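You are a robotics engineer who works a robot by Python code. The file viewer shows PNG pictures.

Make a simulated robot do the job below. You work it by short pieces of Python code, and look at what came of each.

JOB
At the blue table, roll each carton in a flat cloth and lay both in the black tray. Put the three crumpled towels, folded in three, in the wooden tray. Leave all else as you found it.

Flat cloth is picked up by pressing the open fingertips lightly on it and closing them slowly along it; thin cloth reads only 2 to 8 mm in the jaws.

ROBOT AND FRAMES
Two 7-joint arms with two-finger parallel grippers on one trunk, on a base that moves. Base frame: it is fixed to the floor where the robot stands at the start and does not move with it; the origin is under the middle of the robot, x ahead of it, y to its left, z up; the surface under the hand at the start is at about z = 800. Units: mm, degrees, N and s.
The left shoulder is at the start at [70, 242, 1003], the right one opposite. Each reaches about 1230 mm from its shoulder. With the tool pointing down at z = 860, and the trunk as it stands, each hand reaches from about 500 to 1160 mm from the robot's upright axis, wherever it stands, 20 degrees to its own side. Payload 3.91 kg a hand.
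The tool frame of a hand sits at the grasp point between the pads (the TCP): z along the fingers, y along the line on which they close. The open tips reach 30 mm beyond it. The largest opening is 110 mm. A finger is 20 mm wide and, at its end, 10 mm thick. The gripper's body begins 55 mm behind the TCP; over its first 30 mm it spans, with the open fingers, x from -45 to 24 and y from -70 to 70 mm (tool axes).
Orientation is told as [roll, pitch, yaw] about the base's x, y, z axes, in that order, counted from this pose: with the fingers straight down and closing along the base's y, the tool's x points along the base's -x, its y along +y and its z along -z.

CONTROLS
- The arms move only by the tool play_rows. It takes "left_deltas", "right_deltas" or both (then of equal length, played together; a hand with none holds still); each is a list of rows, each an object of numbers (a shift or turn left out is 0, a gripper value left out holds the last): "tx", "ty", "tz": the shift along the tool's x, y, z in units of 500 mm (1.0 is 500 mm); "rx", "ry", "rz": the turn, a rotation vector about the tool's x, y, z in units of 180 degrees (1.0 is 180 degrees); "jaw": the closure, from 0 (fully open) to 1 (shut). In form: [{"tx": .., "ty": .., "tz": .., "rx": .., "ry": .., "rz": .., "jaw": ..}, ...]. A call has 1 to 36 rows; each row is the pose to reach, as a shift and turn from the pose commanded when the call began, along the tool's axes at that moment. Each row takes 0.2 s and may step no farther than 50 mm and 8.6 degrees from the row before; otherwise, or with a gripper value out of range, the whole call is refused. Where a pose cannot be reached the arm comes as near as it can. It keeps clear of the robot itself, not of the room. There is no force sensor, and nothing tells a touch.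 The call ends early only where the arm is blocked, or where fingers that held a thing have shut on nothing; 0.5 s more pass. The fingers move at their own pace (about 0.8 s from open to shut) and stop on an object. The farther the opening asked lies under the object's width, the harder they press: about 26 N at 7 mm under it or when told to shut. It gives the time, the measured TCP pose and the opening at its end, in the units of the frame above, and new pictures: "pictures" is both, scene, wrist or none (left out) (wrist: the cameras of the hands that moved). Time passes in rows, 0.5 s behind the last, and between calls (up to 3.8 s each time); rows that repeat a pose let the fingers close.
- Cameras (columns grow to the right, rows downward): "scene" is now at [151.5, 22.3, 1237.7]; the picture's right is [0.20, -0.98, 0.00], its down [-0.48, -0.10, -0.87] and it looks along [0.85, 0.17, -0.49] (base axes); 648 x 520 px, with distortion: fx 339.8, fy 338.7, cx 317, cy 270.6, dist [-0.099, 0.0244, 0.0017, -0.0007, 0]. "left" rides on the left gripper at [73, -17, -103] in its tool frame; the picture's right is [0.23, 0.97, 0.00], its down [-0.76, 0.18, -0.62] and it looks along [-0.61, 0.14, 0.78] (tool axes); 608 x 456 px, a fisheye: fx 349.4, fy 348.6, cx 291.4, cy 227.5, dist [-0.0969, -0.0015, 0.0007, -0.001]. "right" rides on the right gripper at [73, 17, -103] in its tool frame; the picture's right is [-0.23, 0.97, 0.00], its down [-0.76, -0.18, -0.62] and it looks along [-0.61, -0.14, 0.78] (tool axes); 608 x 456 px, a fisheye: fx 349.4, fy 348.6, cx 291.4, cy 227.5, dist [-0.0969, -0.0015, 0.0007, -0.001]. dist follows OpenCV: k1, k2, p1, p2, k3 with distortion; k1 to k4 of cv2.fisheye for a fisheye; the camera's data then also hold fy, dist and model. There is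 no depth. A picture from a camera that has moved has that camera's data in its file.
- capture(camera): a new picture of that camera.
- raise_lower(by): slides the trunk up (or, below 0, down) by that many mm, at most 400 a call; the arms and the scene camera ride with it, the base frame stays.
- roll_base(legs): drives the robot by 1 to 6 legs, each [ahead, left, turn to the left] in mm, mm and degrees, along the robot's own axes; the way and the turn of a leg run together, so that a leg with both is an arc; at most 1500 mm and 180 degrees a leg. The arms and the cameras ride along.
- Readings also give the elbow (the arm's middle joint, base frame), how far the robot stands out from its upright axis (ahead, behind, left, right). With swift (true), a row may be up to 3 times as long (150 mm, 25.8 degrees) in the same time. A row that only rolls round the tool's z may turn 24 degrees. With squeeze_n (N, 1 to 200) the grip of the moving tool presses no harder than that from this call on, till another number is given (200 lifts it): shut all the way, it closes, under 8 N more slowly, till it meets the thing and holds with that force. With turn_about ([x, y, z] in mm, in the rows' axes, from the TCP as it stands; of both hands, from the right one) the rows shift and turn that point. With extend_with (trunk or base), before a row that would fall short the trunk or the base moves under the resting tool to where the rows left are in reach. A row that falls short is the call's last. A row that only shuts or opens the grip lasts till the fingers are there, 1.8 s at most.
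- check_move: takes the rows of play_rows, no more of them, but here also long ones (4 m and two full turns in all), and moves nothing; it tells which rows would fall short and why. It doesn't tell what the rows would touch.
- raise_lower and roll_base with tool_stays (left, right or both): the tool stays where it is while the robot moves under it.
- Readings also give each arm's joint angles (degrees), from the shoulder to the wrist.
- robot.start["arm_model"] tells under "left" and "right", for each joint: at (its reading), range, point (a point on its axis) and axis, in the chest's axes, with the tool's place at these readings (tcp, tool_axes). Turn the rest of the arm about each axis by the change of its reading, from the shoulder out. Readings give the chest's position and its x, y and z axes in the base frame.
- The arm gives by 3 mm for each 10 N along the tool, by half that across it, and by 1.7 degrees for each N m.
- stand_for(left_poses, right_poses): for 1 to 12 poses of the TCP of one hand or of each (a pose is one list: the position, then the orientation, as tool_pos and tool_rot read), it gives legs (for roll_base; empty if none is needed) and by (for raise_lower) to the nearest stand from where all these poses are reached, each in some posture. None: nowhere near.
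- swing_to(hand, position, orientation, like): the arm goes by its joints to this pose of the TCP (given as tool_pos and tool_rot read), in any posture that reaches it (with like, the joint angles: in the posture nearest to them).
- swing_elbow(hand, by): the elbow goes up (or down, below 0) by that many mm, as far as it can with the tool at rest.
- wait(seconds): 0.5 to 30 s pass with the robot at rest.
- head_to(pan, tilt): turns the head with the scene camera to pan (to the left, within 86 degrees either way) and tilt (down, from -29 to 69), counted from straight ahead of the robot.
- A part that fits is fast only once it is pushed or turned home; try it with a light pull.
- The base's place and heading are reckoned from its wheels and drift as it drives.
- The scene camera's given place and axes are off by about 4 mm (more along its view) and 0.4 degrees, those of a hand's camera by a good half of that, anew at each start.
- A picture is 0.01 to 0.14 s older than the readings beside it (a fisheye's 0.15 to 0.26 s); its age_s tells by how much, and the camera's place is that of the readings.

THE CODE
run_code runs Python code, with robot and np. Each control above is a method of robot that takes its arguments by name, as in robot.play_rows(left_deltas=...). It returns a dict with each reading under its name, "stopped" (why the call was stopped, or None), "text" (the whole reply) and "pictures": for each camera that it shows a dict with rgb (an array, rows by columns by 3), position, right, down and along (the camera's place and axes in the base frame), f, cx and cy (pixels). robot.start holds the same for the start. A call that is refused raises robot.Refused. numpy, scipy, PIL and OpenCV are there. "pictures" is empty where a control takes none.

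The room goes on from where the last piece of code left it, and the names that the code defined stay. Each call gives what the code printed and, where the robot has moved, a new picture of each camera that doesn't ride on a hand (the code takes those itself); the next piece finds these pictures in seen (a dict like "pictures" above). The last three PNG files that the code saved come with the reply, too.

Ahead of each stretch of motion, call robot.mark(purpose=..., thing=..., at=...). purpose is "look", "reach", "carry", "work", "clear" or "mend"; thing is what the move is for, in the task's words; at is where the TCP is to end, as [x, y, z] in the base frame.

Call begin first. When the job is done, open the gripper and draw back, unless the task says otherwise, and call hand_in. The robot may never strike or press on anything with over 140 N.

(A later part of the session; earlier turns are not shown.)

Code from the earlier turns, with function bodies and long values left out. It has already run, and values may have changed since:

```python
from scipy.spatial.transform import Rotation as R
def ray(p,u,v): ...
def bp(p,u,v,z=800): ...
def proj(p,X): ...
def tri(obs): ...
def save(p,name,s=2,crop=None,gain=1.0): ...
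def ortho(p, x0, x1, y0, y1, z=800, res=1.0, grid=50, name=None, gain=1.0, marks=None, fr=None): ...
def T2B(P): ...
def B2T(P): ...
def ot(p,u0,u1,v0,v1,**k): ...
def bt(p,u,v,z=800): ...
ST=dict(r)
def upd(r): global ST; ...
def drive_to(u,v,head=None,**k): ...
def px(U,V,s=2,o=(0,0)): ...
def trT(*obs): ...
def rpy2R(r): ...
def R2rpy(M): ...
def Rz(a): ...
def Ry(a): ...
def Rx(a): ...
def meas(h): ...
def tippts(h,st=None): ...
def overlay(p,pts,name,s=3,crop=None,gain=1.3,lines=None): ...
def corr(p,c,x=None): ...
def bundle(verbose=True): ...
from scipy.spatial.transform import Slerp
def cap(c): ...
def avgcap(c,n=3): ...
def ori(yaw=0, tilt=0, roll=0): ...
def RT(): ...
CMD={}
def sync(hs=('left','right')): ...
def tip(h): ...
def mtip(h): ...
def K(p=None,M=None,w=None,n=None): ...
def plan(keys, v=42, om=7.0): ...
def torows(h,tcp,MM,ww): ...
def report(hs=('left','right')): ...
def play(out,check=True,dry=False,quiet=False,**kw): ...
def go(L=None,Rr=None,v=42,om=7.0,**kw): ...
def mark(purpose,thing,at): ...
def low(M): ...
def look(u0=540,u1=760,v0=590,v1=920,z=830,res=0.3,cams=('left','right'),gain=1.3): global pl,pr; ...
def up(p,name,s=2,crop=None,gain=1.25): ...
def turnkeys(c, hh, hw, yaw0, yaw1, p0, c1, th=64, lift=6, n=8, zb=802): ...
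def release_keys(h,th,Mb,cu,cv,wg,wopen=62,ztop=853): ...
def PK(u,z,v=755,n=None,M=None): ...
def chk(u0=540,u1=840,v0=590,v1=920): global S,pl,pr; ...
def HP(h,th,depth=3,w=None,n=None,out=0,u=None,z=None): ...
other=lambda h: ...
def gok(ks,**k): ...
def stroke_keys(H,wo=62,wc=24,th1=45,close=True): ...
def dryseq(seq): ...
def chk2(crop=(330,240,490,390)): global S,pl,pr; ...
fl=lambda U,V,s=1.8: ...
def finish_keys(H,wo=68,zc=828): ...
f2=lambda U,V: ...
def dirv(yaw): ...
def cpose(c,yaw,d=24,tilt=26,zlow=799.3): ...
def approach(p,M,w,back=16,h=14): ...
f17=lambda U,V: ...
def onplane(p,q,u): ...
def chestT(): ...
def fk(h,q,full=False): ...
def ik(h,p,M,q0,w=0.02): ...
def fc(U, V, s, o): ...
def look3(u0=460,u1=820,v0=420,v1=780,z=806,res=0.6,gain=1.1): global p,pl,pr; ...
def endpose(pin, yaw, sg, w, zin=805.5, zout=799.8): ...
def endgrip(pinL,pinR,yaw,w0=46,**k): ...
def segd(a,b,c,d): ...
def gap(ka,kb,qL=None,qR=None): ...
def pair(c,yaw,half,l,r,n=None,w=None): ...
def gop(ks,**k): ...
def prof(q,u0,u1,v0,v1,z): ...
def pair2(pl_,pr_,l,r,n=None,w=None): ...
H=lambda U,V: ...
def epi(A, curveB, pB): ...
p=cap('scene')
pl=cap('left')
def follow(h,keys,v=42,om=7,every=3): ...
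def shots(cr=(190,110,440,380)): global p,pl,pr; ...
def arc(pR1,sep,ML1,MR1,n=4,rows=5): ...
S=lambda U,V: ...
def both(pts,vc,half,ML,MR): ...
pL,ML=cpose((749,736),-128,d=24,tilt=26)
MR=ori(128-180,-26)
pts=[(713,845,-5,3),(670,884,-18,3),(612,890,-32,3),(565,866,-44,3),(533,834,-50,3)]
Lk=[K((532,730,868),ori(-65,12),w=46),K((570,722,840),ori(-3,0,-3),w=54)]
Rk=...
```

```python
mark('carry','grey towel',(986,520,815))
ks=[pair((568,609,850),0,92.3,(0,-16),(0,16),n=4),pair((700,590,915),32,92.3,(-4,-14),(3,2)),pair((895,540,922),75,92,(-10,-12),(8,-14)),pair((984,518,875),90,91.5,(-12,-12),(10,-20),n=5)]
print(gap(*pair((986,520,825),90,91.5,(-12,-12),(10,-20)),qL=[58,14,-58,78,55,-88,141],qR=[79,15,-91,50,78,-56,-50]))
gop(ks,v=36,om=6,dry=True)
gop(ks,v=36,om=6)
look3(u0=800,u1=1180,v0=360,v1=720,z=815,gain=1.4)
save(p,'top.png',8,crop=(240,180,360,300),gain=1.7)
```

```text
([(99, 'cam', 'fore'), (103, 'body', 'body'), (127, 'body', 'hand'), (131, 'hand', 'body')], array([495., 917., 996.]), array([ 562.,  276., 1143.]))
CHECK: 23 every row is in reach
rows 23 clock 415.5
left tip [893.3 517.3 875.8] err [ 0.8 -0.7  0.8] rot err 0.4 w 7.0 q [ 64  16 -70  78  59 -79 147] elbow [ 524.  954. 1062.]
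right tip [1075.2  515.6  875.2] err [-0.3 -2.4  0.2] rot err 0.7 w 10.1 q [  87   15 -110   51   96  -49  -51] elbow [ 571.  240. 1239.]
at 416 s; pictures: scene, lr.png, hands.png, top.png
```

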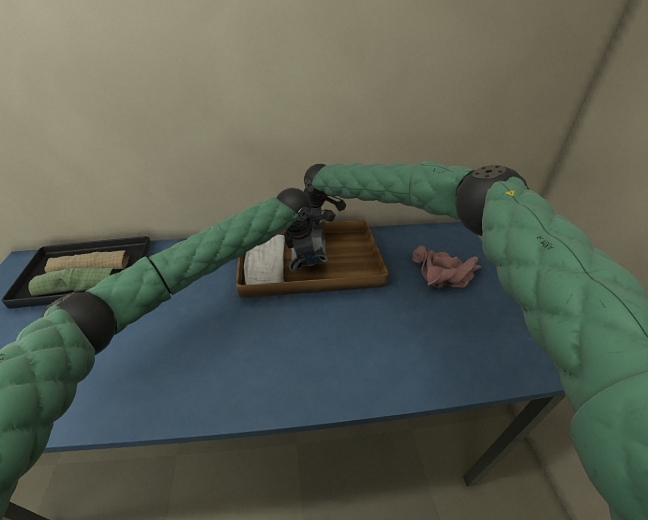

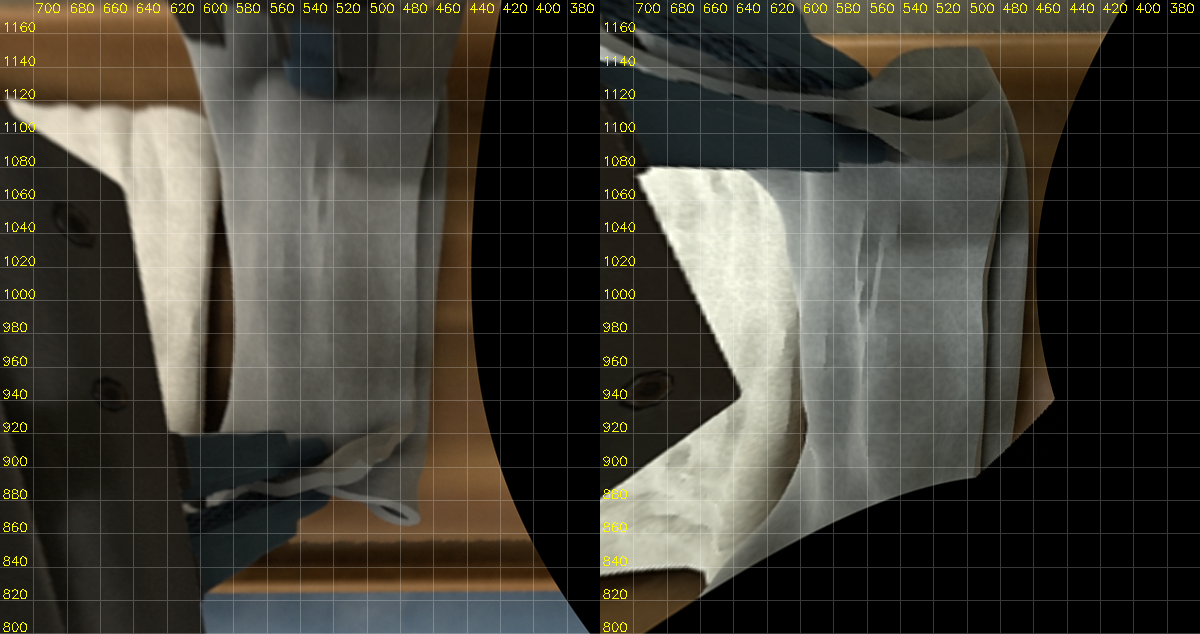

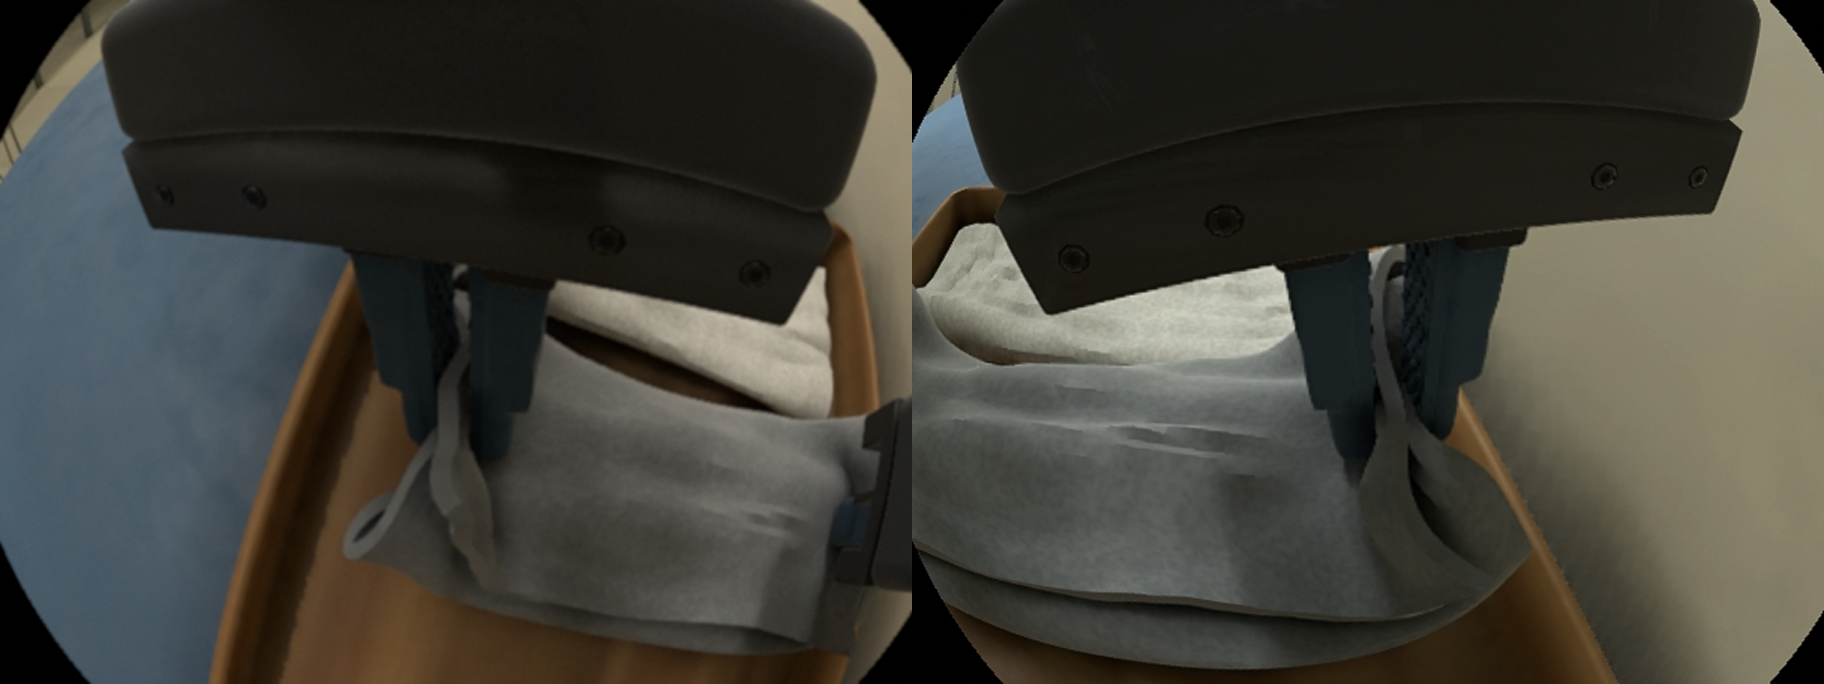

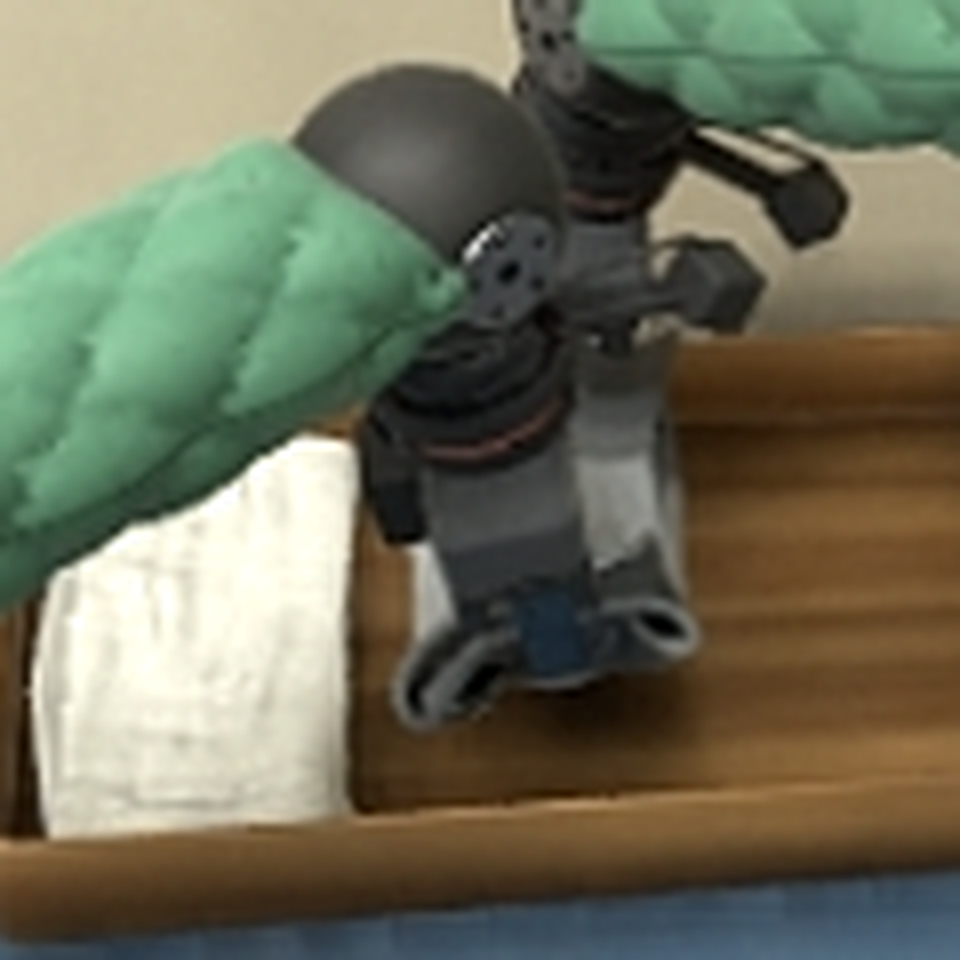

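```python
gop([pair((985,520,845),90,91.5,(-10,-10),(8,-18),n=3),pair((985,520,825),90,92,(-8,-9),(5,-17),n=3)],quiet=True)
mark('clear','grey towel',(960,520,890))
go([K((885,520,825),w=26,n=4),K((882,520,850),w=28,n=3),K((872,535,895),ori(85,-14,-9),w=30,n=3)],
   [K((1089,520,827),w=30,n=4),K((1096,520,850),w=32,n=3),K((1070,495,900),ori(90,16,-20),w=32,n=3)])
look3(u0=800,u1=1180,v0=360,v1=720,z=820,gain=1.4)
save(p,'top.png',8,crop=(240,180,360,300),gain=1.7)
```

```text
rows 10 clock 420.5
left tip [872.1 534.2 896.1] err [ 0.1 -0.8  1.1] rot err 0.2 w 29.0 q [ 64  19 -68  81  65 -81 141] elbow [ 518.  979. 1064.]
right tip [1068.7  492.9  901.3] err [-1.3 -2.1  1.3] rot err 0.3 w 30.6 q [  87   20 -105   55   98  -49  -53] elbow [ 559.  195. 1240.]
at 420 s; pictures: scene, lr.png, hands.png, top.png
```

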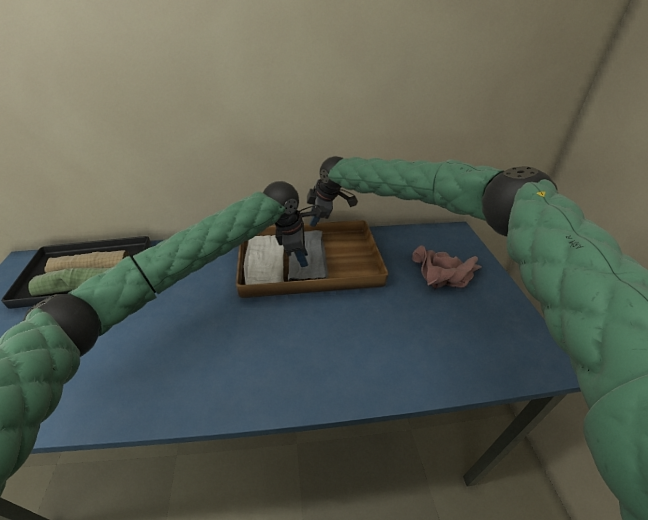

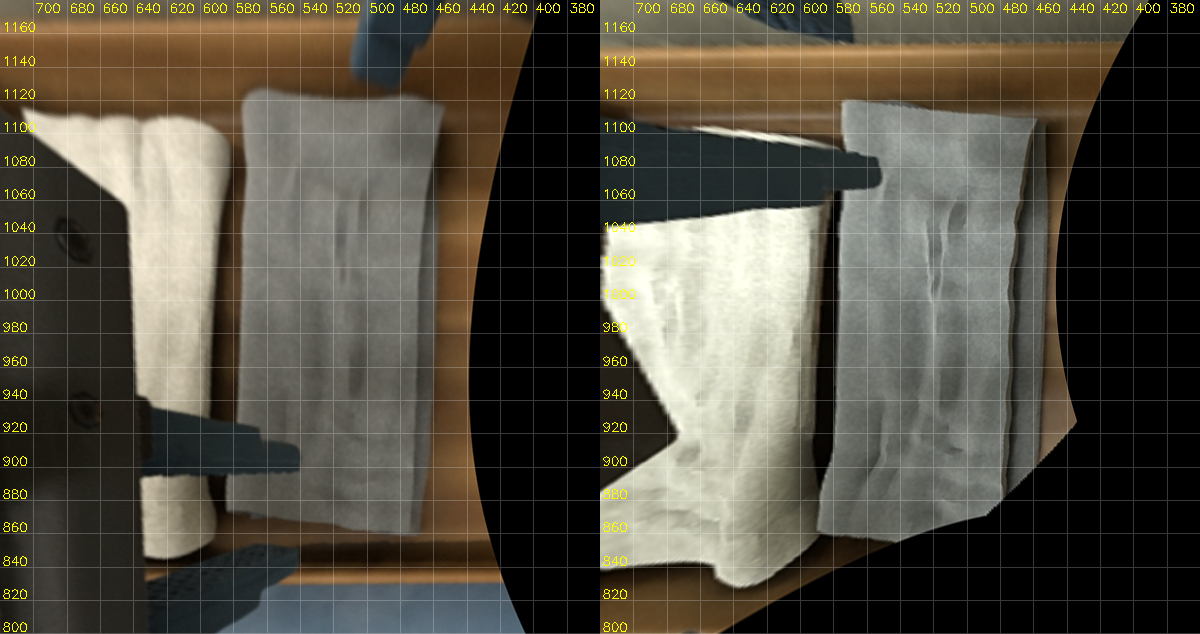

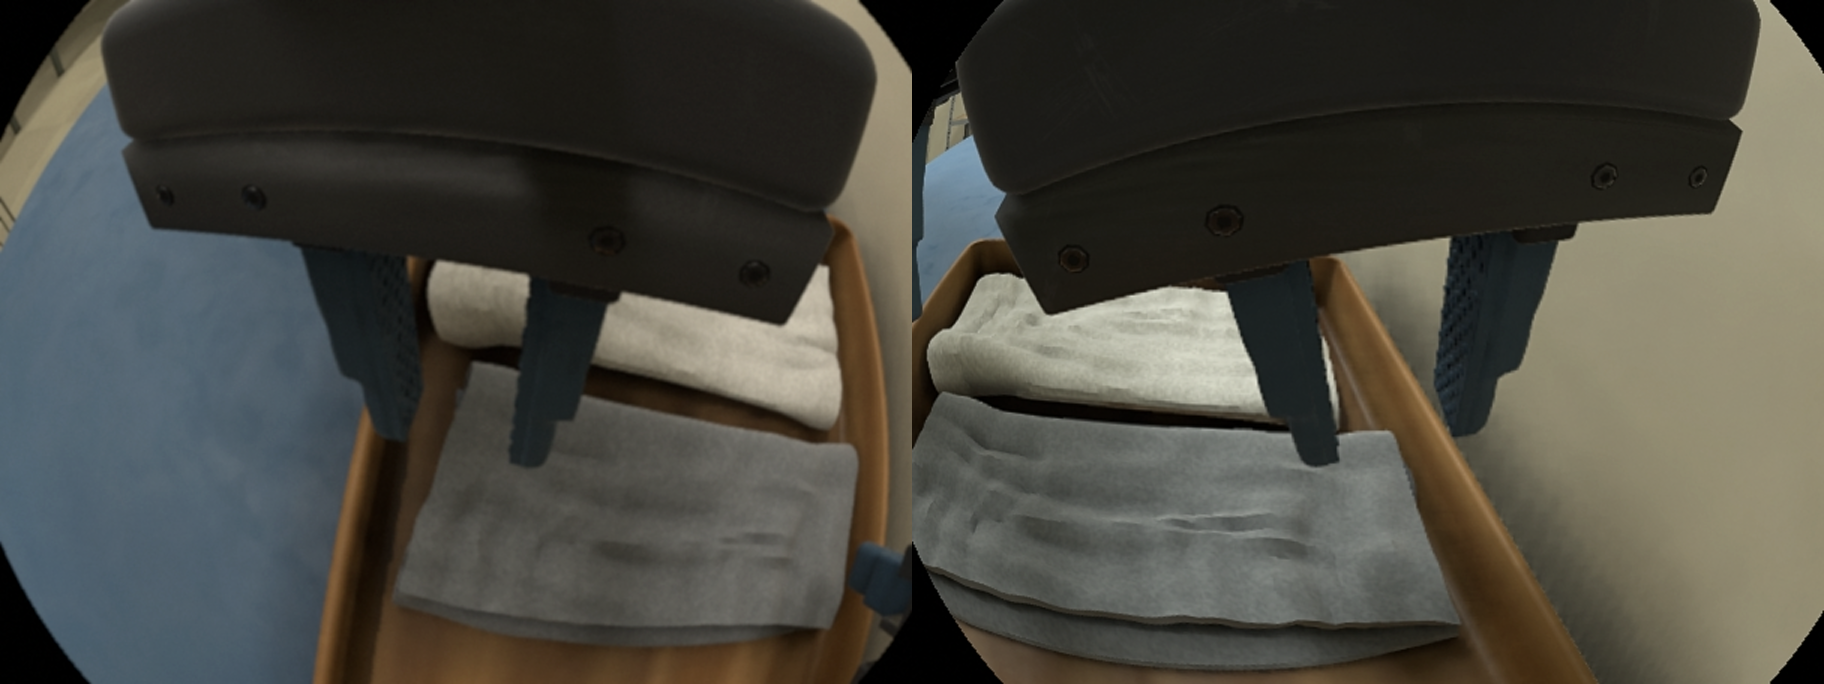

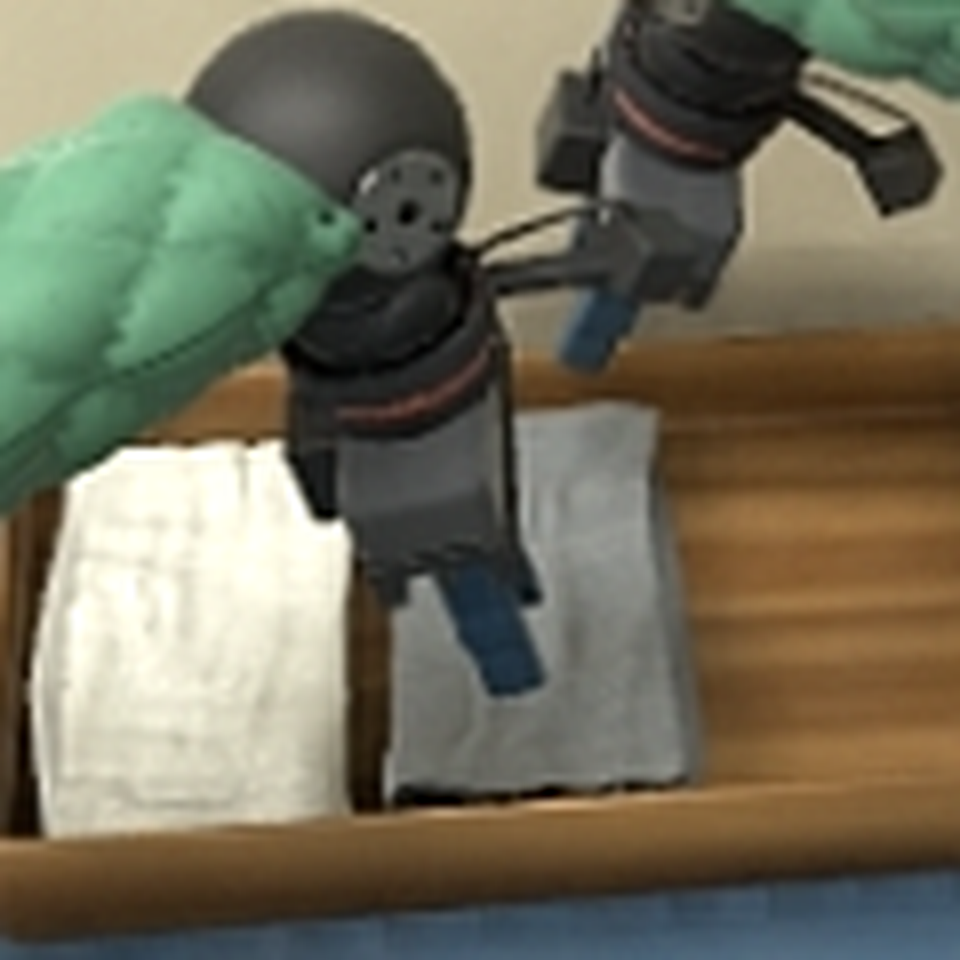

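```python
p=avgcap('scene',8)
save(p,'s.png',13,crop=(404,235,490,298),gain=1.6)
ot(p,760,1100,-120,260,z=825,res=0.45,grid=20,name='top.png',gain=1.6)
pP=p
up(pl,'l.png',5,crop=(250,150,420,290),gain=1.5)
```

```text
at 420 s; pictures: s.png, top.png, l.png
```

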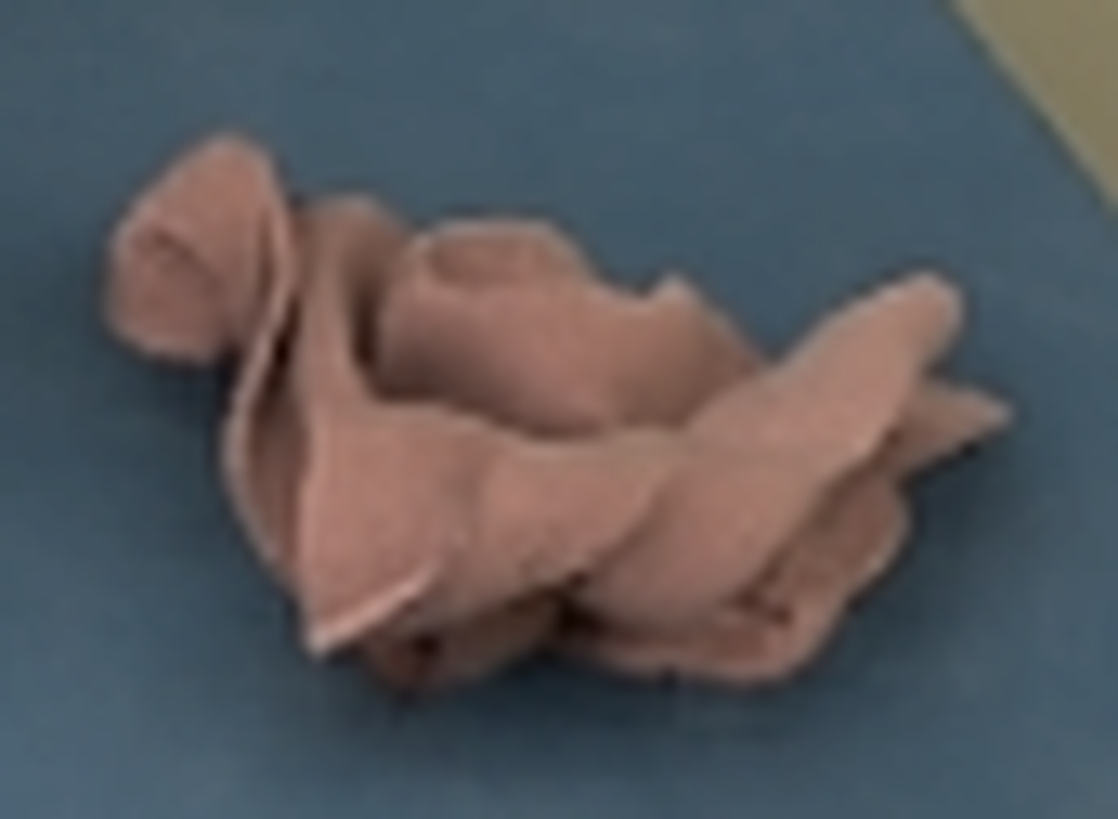

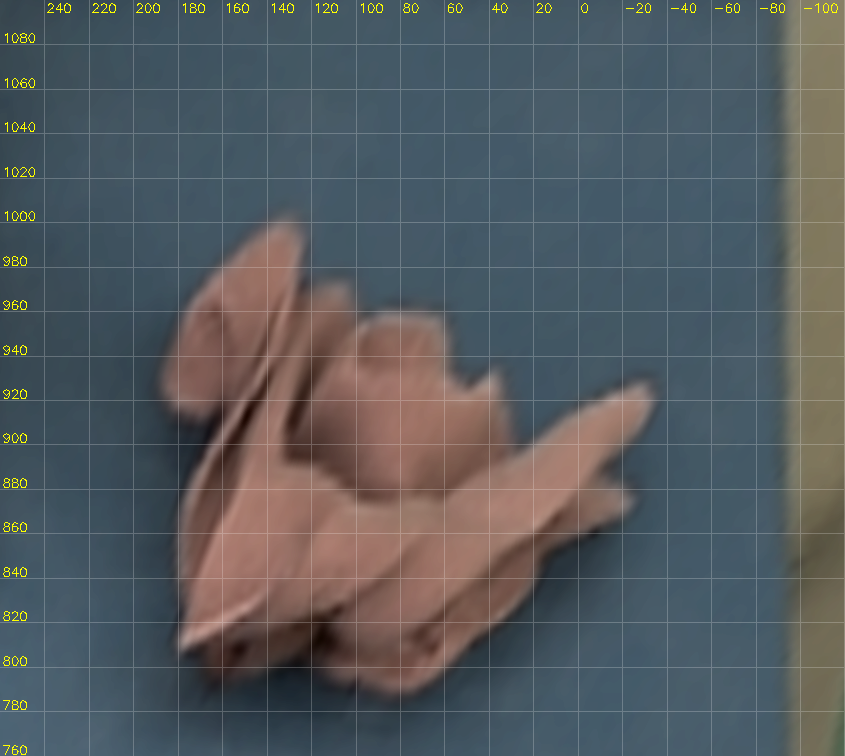

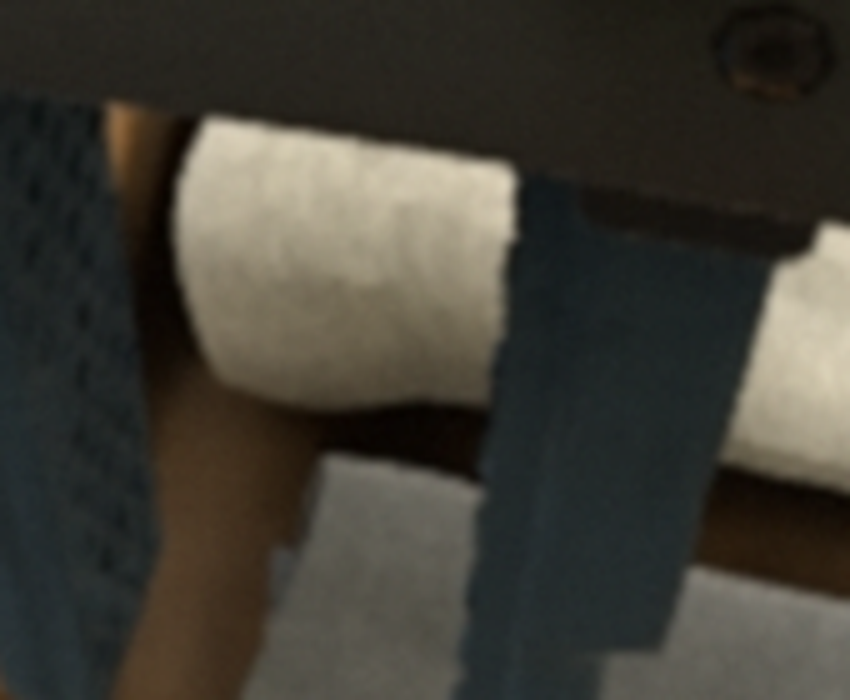

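```python
mark('reach','pink towel',(812,170,835))
Rk=[K((990,380,935),ori(82,12,-30),w=30),K((840,250,935),ori(68,4,-48),w=30),K((745,205,890),ori(60,0,-60),w=30)]
Lk=[K((800,630,950),ori(45,-8,-6),w=36),K((710,740,1000),ori(-20,15,0),w=42),K((650,790,1030),ori(-70,48,0),w=48)]
follow('left',Lk,om=8,every=5); follow('right',Rk,om=8,every=5)
go(Lk,Rk,om=8,dry=True); go(Lk,Rk,om=8)
pr=avgcap('right',5); p=avgcap('scene',4)
up(pr,'r.png',2,gain=1.4); save(p,'s.png',2,gain=1.3)
```

```text
0 [ 64  21 -68  82  68 -82 134] 0.0 [ 521.  992. 1068.]
5 [ 68  29 -70  91  77 -91 103] 0.0 [ 505. 1064. 1105.]
10 [ 70  39 -73 106  73 -90  72] 0.0 [ 468. 1144. 1141.]
15 [ 71  50 -74 118  68 -81  40] 0.0 [ 404. 1224. 1166.]
20 [ 63  64 -69 124  82 -53  -1] 0.0 [ 292. 1303. 1174.]
22 [ 59  67 -66 122  96 -46 -25] 0.0 [ 261. 1317. 1172.]
0 [  88   23 -108   60   94  -47  -47] 0.0 [ 558.  164. 1249.]
5 [  95   43 -116   93   53  -49   -4] 0.0 [ 469.    5. 1297.]
10 [  91   55 -120  116   18  -75   23] 0.0 [ 382.  -81. 1262.]
11 [  88   56 -122  118   12  -82   28] 0.0 [ 376.  -85. 1247.]
CHECK: 23 every row is in reach
rows 23 clock 426.4
left tip [ 650.3  789.9 1029.7] err [ 0.3 -0.1 -0.3] rot err 0.5 w 49.0 q [ 59  67 -66 123  94 -46 -23] elbow [ 256. 1321. 1173.]
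right tip [743.9 203.9 889.4] err [-1.1 -1.1 -0.6] rot err 0.2 w 30.6 q [  90   56 -124  118   11  -81   30] elbow [ 371.  -80. 1262.]
at 426 s; pictures: scene, r.png, s.png
```

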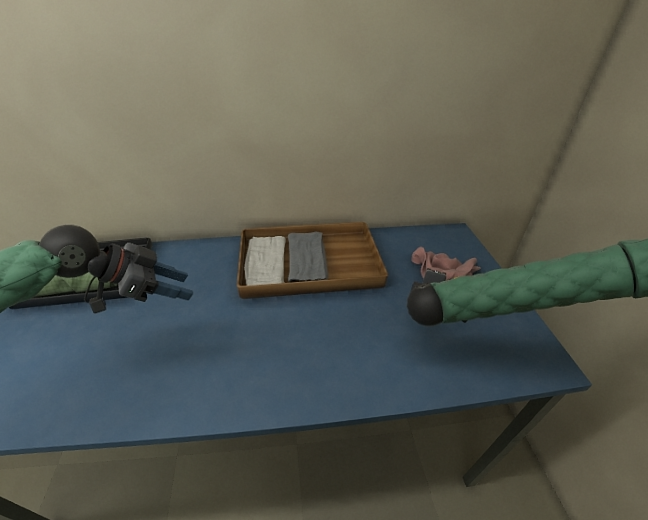

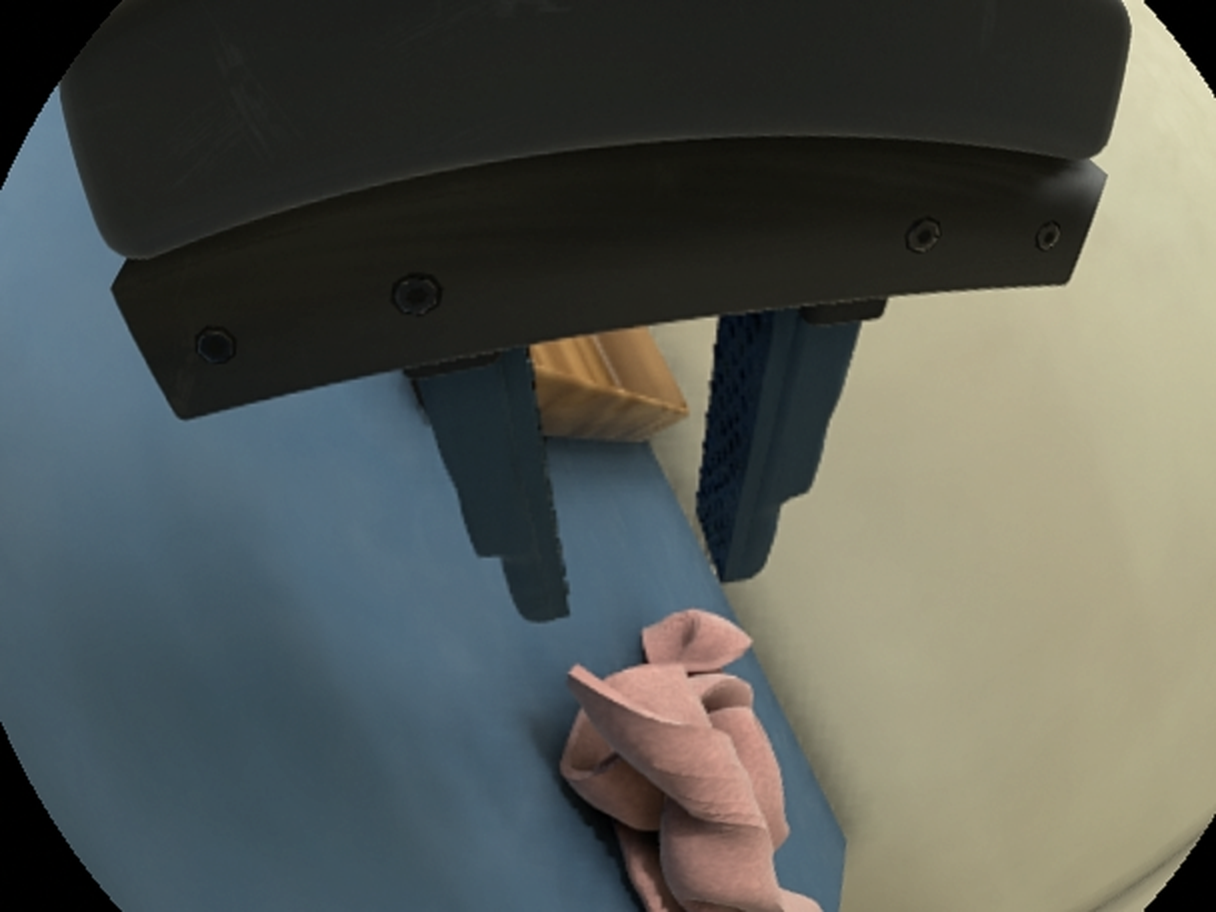

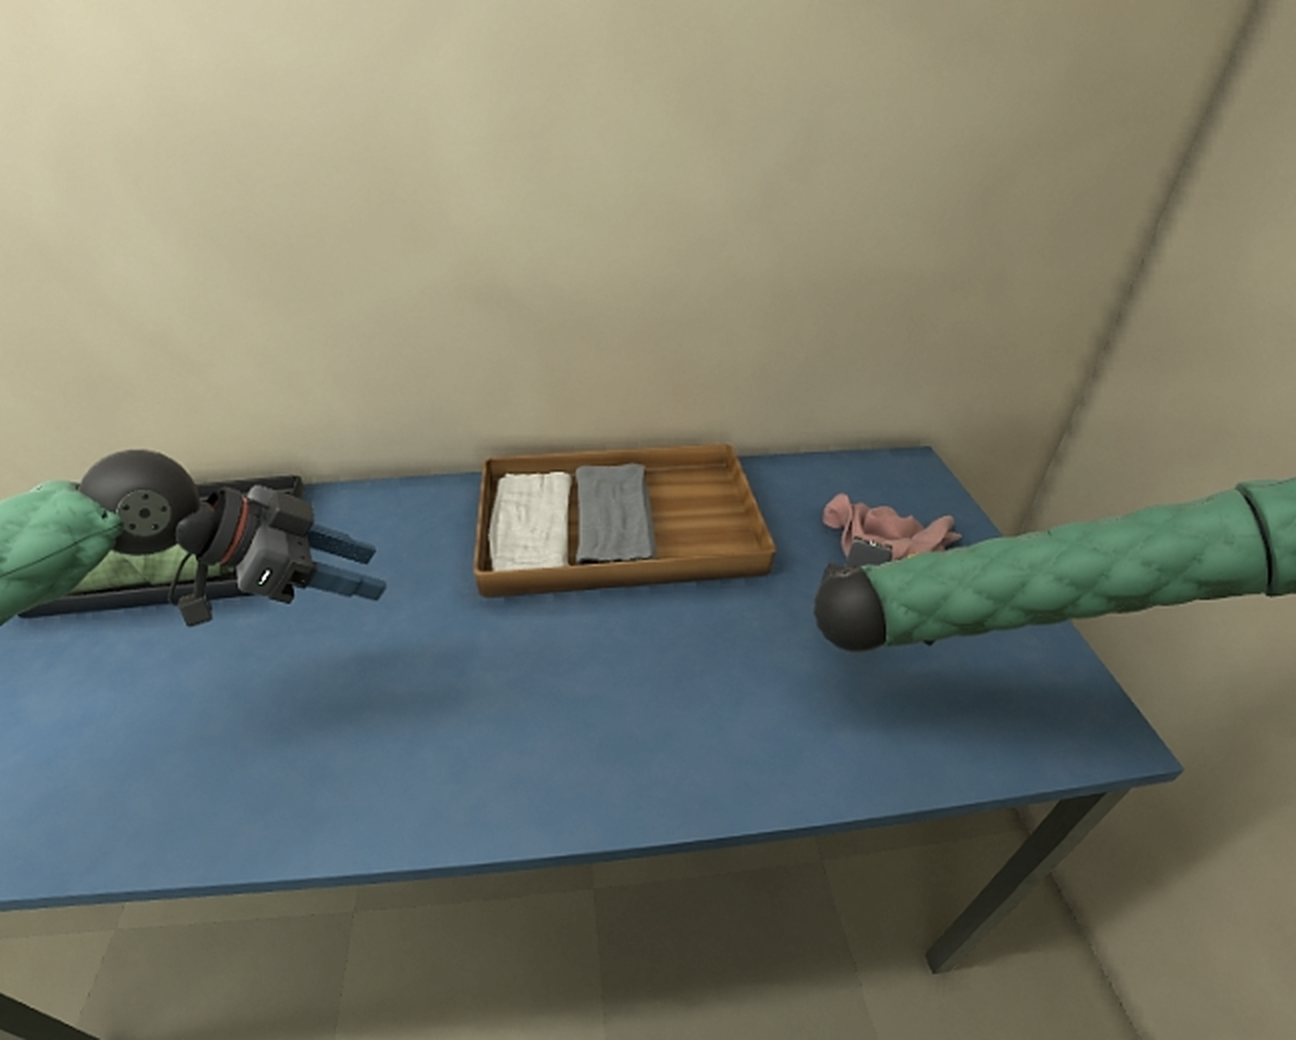

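```python
up(pr,'r.png',8,crop=(268,296,420,456),gain=1.3)
S=lambda U,V:(pP,px(U,V,13,(404,235)))
print(trT(S(318,652),(pr,f2(572,670))))
```

```text
(array([801.5, 182.3, 831.7]), [0.1, 0.1])
at 426 s; pictures: r.png
```

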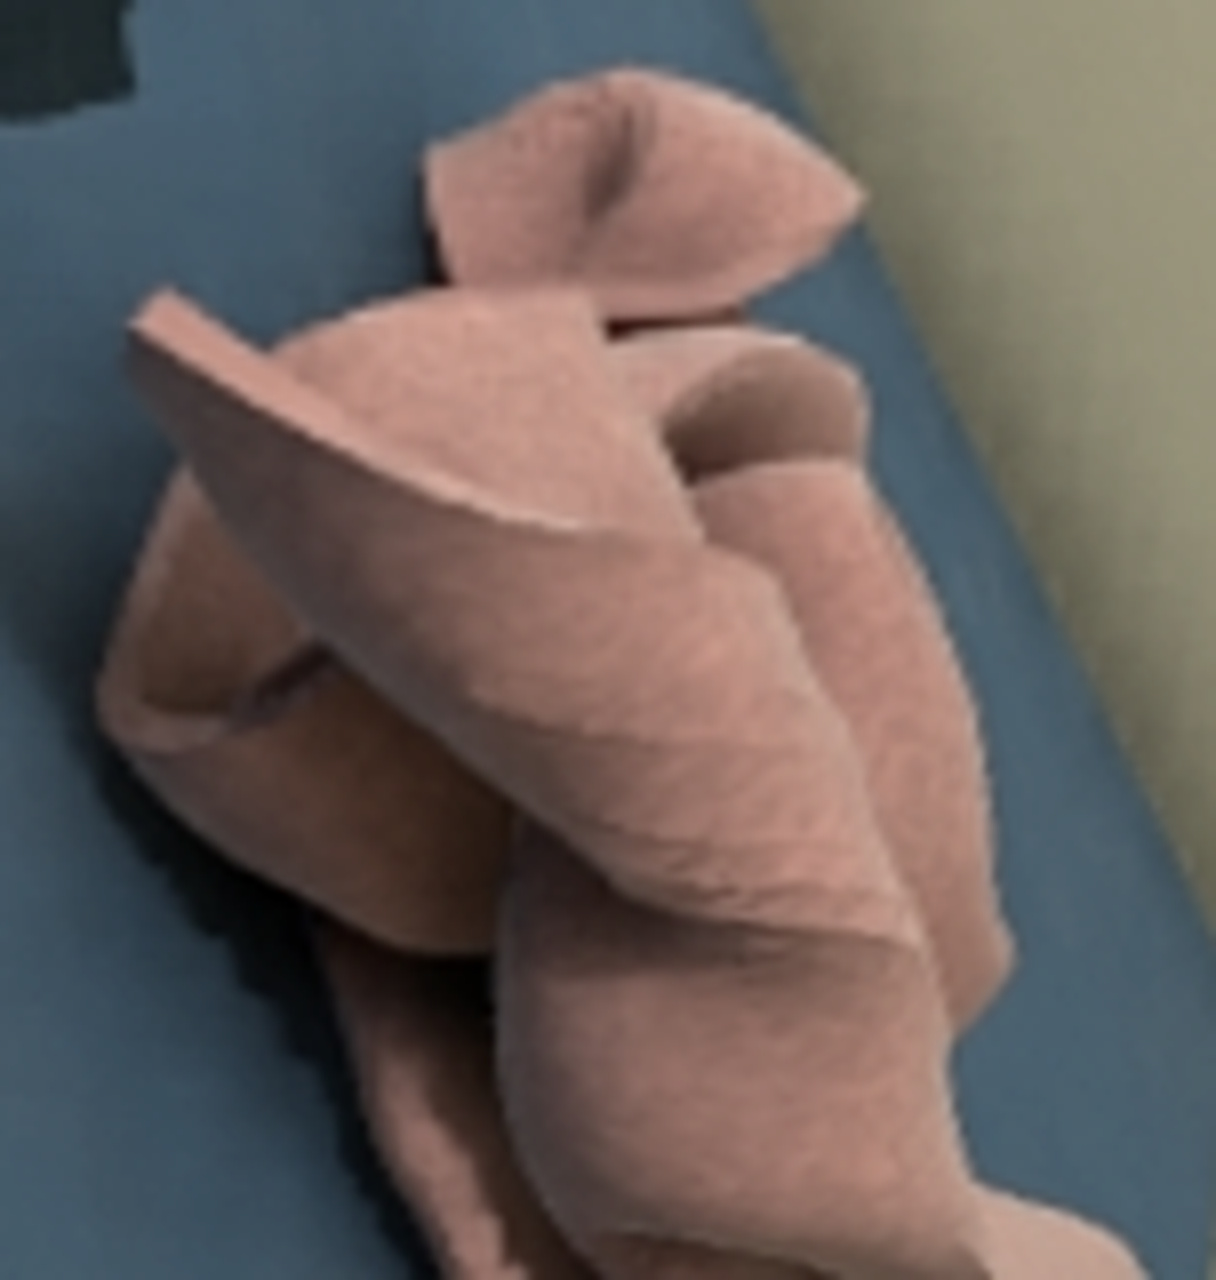

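```python
H=lambda U,V:(pr,fc(U,V,8,(268,296)))
c=trT(S(318,650),H(148,308))[0]; print(c)
e=[H(*q)[1] for q in [(148,308),(250,375),(350,440),(460,495),(590,528),(700,545)]]
E1=[epi(S(*q),e,pr)[0] for q in [(350,628),(385,605),(420,582),(440,545)]]; print(E1)
e=[H(*q)[1] for q in [(165,295),(220,330),(270,352),(340,315),(430,290),(590,290)]]
E2=[epi(S(*q),e,pr) for q in [(308,610),(302,560),(303,500),(312,430)]]; print(E2)
print(trT(S(405,690),H(110,720)))
```

```text
[801.4 182.6 832.3]
[array([804., 175., 836.]), array([807., 166., 840.]), array([808., 159., 845.]), array([817., 151., 847.])]
[(array([820., 177., 828.]), [0.0, 0.0]), (array([839., 171., 825.]), [0.0, 0.0]), (array([850., 169., 834.]), [0.0, 0.0]), (array([868., 161., 839.]), [0.1, 0.1])]
(array([824. , 144. , 795.1]), [0.2, 0.2])
at 426 s; pictures: none, as the robot has not moved
```

```python
M0=ori(48,0,-57)
cands=[M0@R.from_euler('z',a,degrees=True).as_matrix() for a in (-28,28)]
MP=max(cands,key=lambda M:M[2,0]); print(MP.round(2))
Rk=[K((783,199,843),MP,w=36,n=5),K((802,182,834),n=2),K((820,164,832),n=3),K(n=1)]
follow('right',Rk,every=4); go(None,Rk)
pr2=avgcap('right',3); up(pr2,'r.png',2,gain=1.4)
```

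```text
[[-0.4  -0.67  0.62]
 [-0.83 -0.03 -0.56]
 [ 0.39 -0.74 -0.54]]
0 [  90   53 -125  115   14  -81   26] 0.0 [ 392.  -67. 1259.]
4 [  91   46 -128  106   24  -82   10] 0.0 [ 440.  -21. 1263.]
8 [  90   46 -129  101   24  -77    9] 0.0 [ 439.  -22. 1260.]
10 [  90   46 -129  100   24  -77    8] 0.0 [ 439.  -22. 1260.]
rows 11 clock 428.7
right tip [819.1 162.9 831.2] err [-0.9 -1.1 -0.8] rot err 0.3 w 36.7 q [  86   50 -121  102   21  -79    5] elbow [ 415.  -40. 1234.]
at 429 s; pictures: scene, r.png
```

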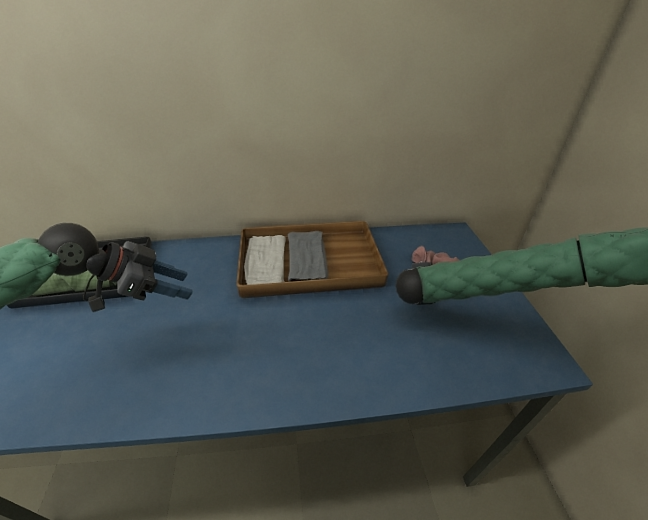

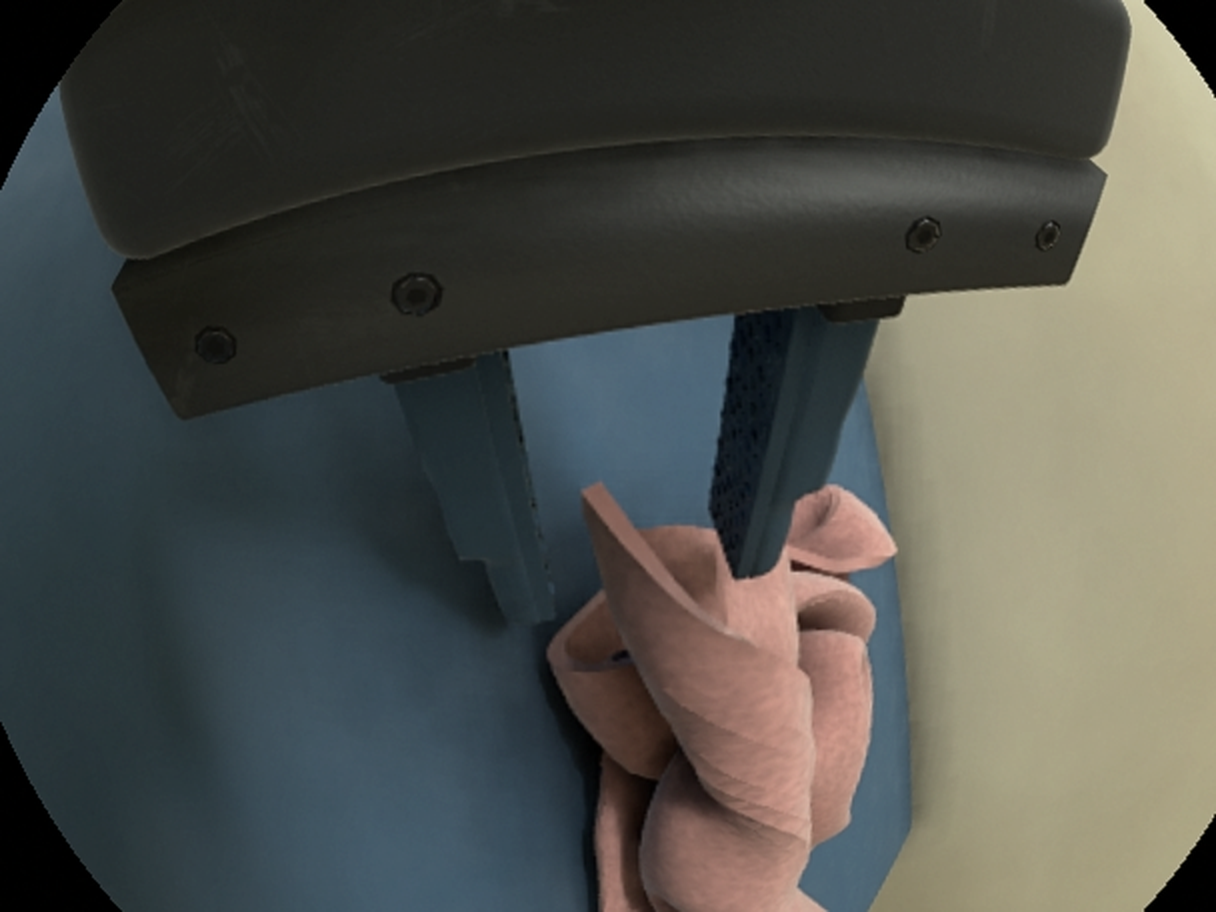

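```python
go(None,[K(w=0,n=5),K(n=1)],squeeze_n=200)
assert 2<ST['right_grip_width']<7.5
mark('work','pink towel',(690,480,1290))
Mf=Rx(15)@ori(10); sl=Slerp([0,1],R.from_matrix([MP,Mf]))
Rk=[K((805,165,915),sl(0.2).as_matrix()),K((745,195,1120),sl(0.6).as_matrix()),K((700,330,1262),sl(0.9).as_matrix()),K((690,470,1290),Mf,n=8)]
follow('right',Rk,v=40,om=6,every=4); go(None,Rk,v=40,om=6)
shots()
```

```text
rows 6 clock 431.5
right tip [818.4 162.9 831.4] err [-1.6 -1.1 -0.6] rot err 0.4 w 2.9 q [  86   50 -121  102   20  -79    5] elbow [ 414.  -41. 1233.]
0 [  87   50 -119  102   26  -79    4] 0.0 [ 416.  -44. 1238.]
4 [  92   54 -111  105   47  -82    4] 0.0 [ 387.  -72. 1276.]
8 [  98   58 -102  108   70  -89    8] 0.0 [ 355.  -95. 1315.]
12 [103  59 -94 107  90 -95  19] 0.0 [ 347.  -97. 1347.]
16 [106  54 -88 106 107 -94  38] 0.0 [ 376.  -70. 1374.]
20 [106  49 -87 106 110 -92  47] 0.0 [ 409.  -38. 1388.]
24 [106  45 -86 106 112 -88  54] 0.0 [ 438.   -6. 1395.]
rows 25 clock 437.1
right tip [ 689.   468.7 1290. ] err [-1.  -1.3 -0. ] rot err 0.5 w 2.9 q [107  46 -86 108 112 -87  54] elbow [ 427.  -13. 1399.]
at 438 s; pictures: scene, s.png, l.png, r.png
```

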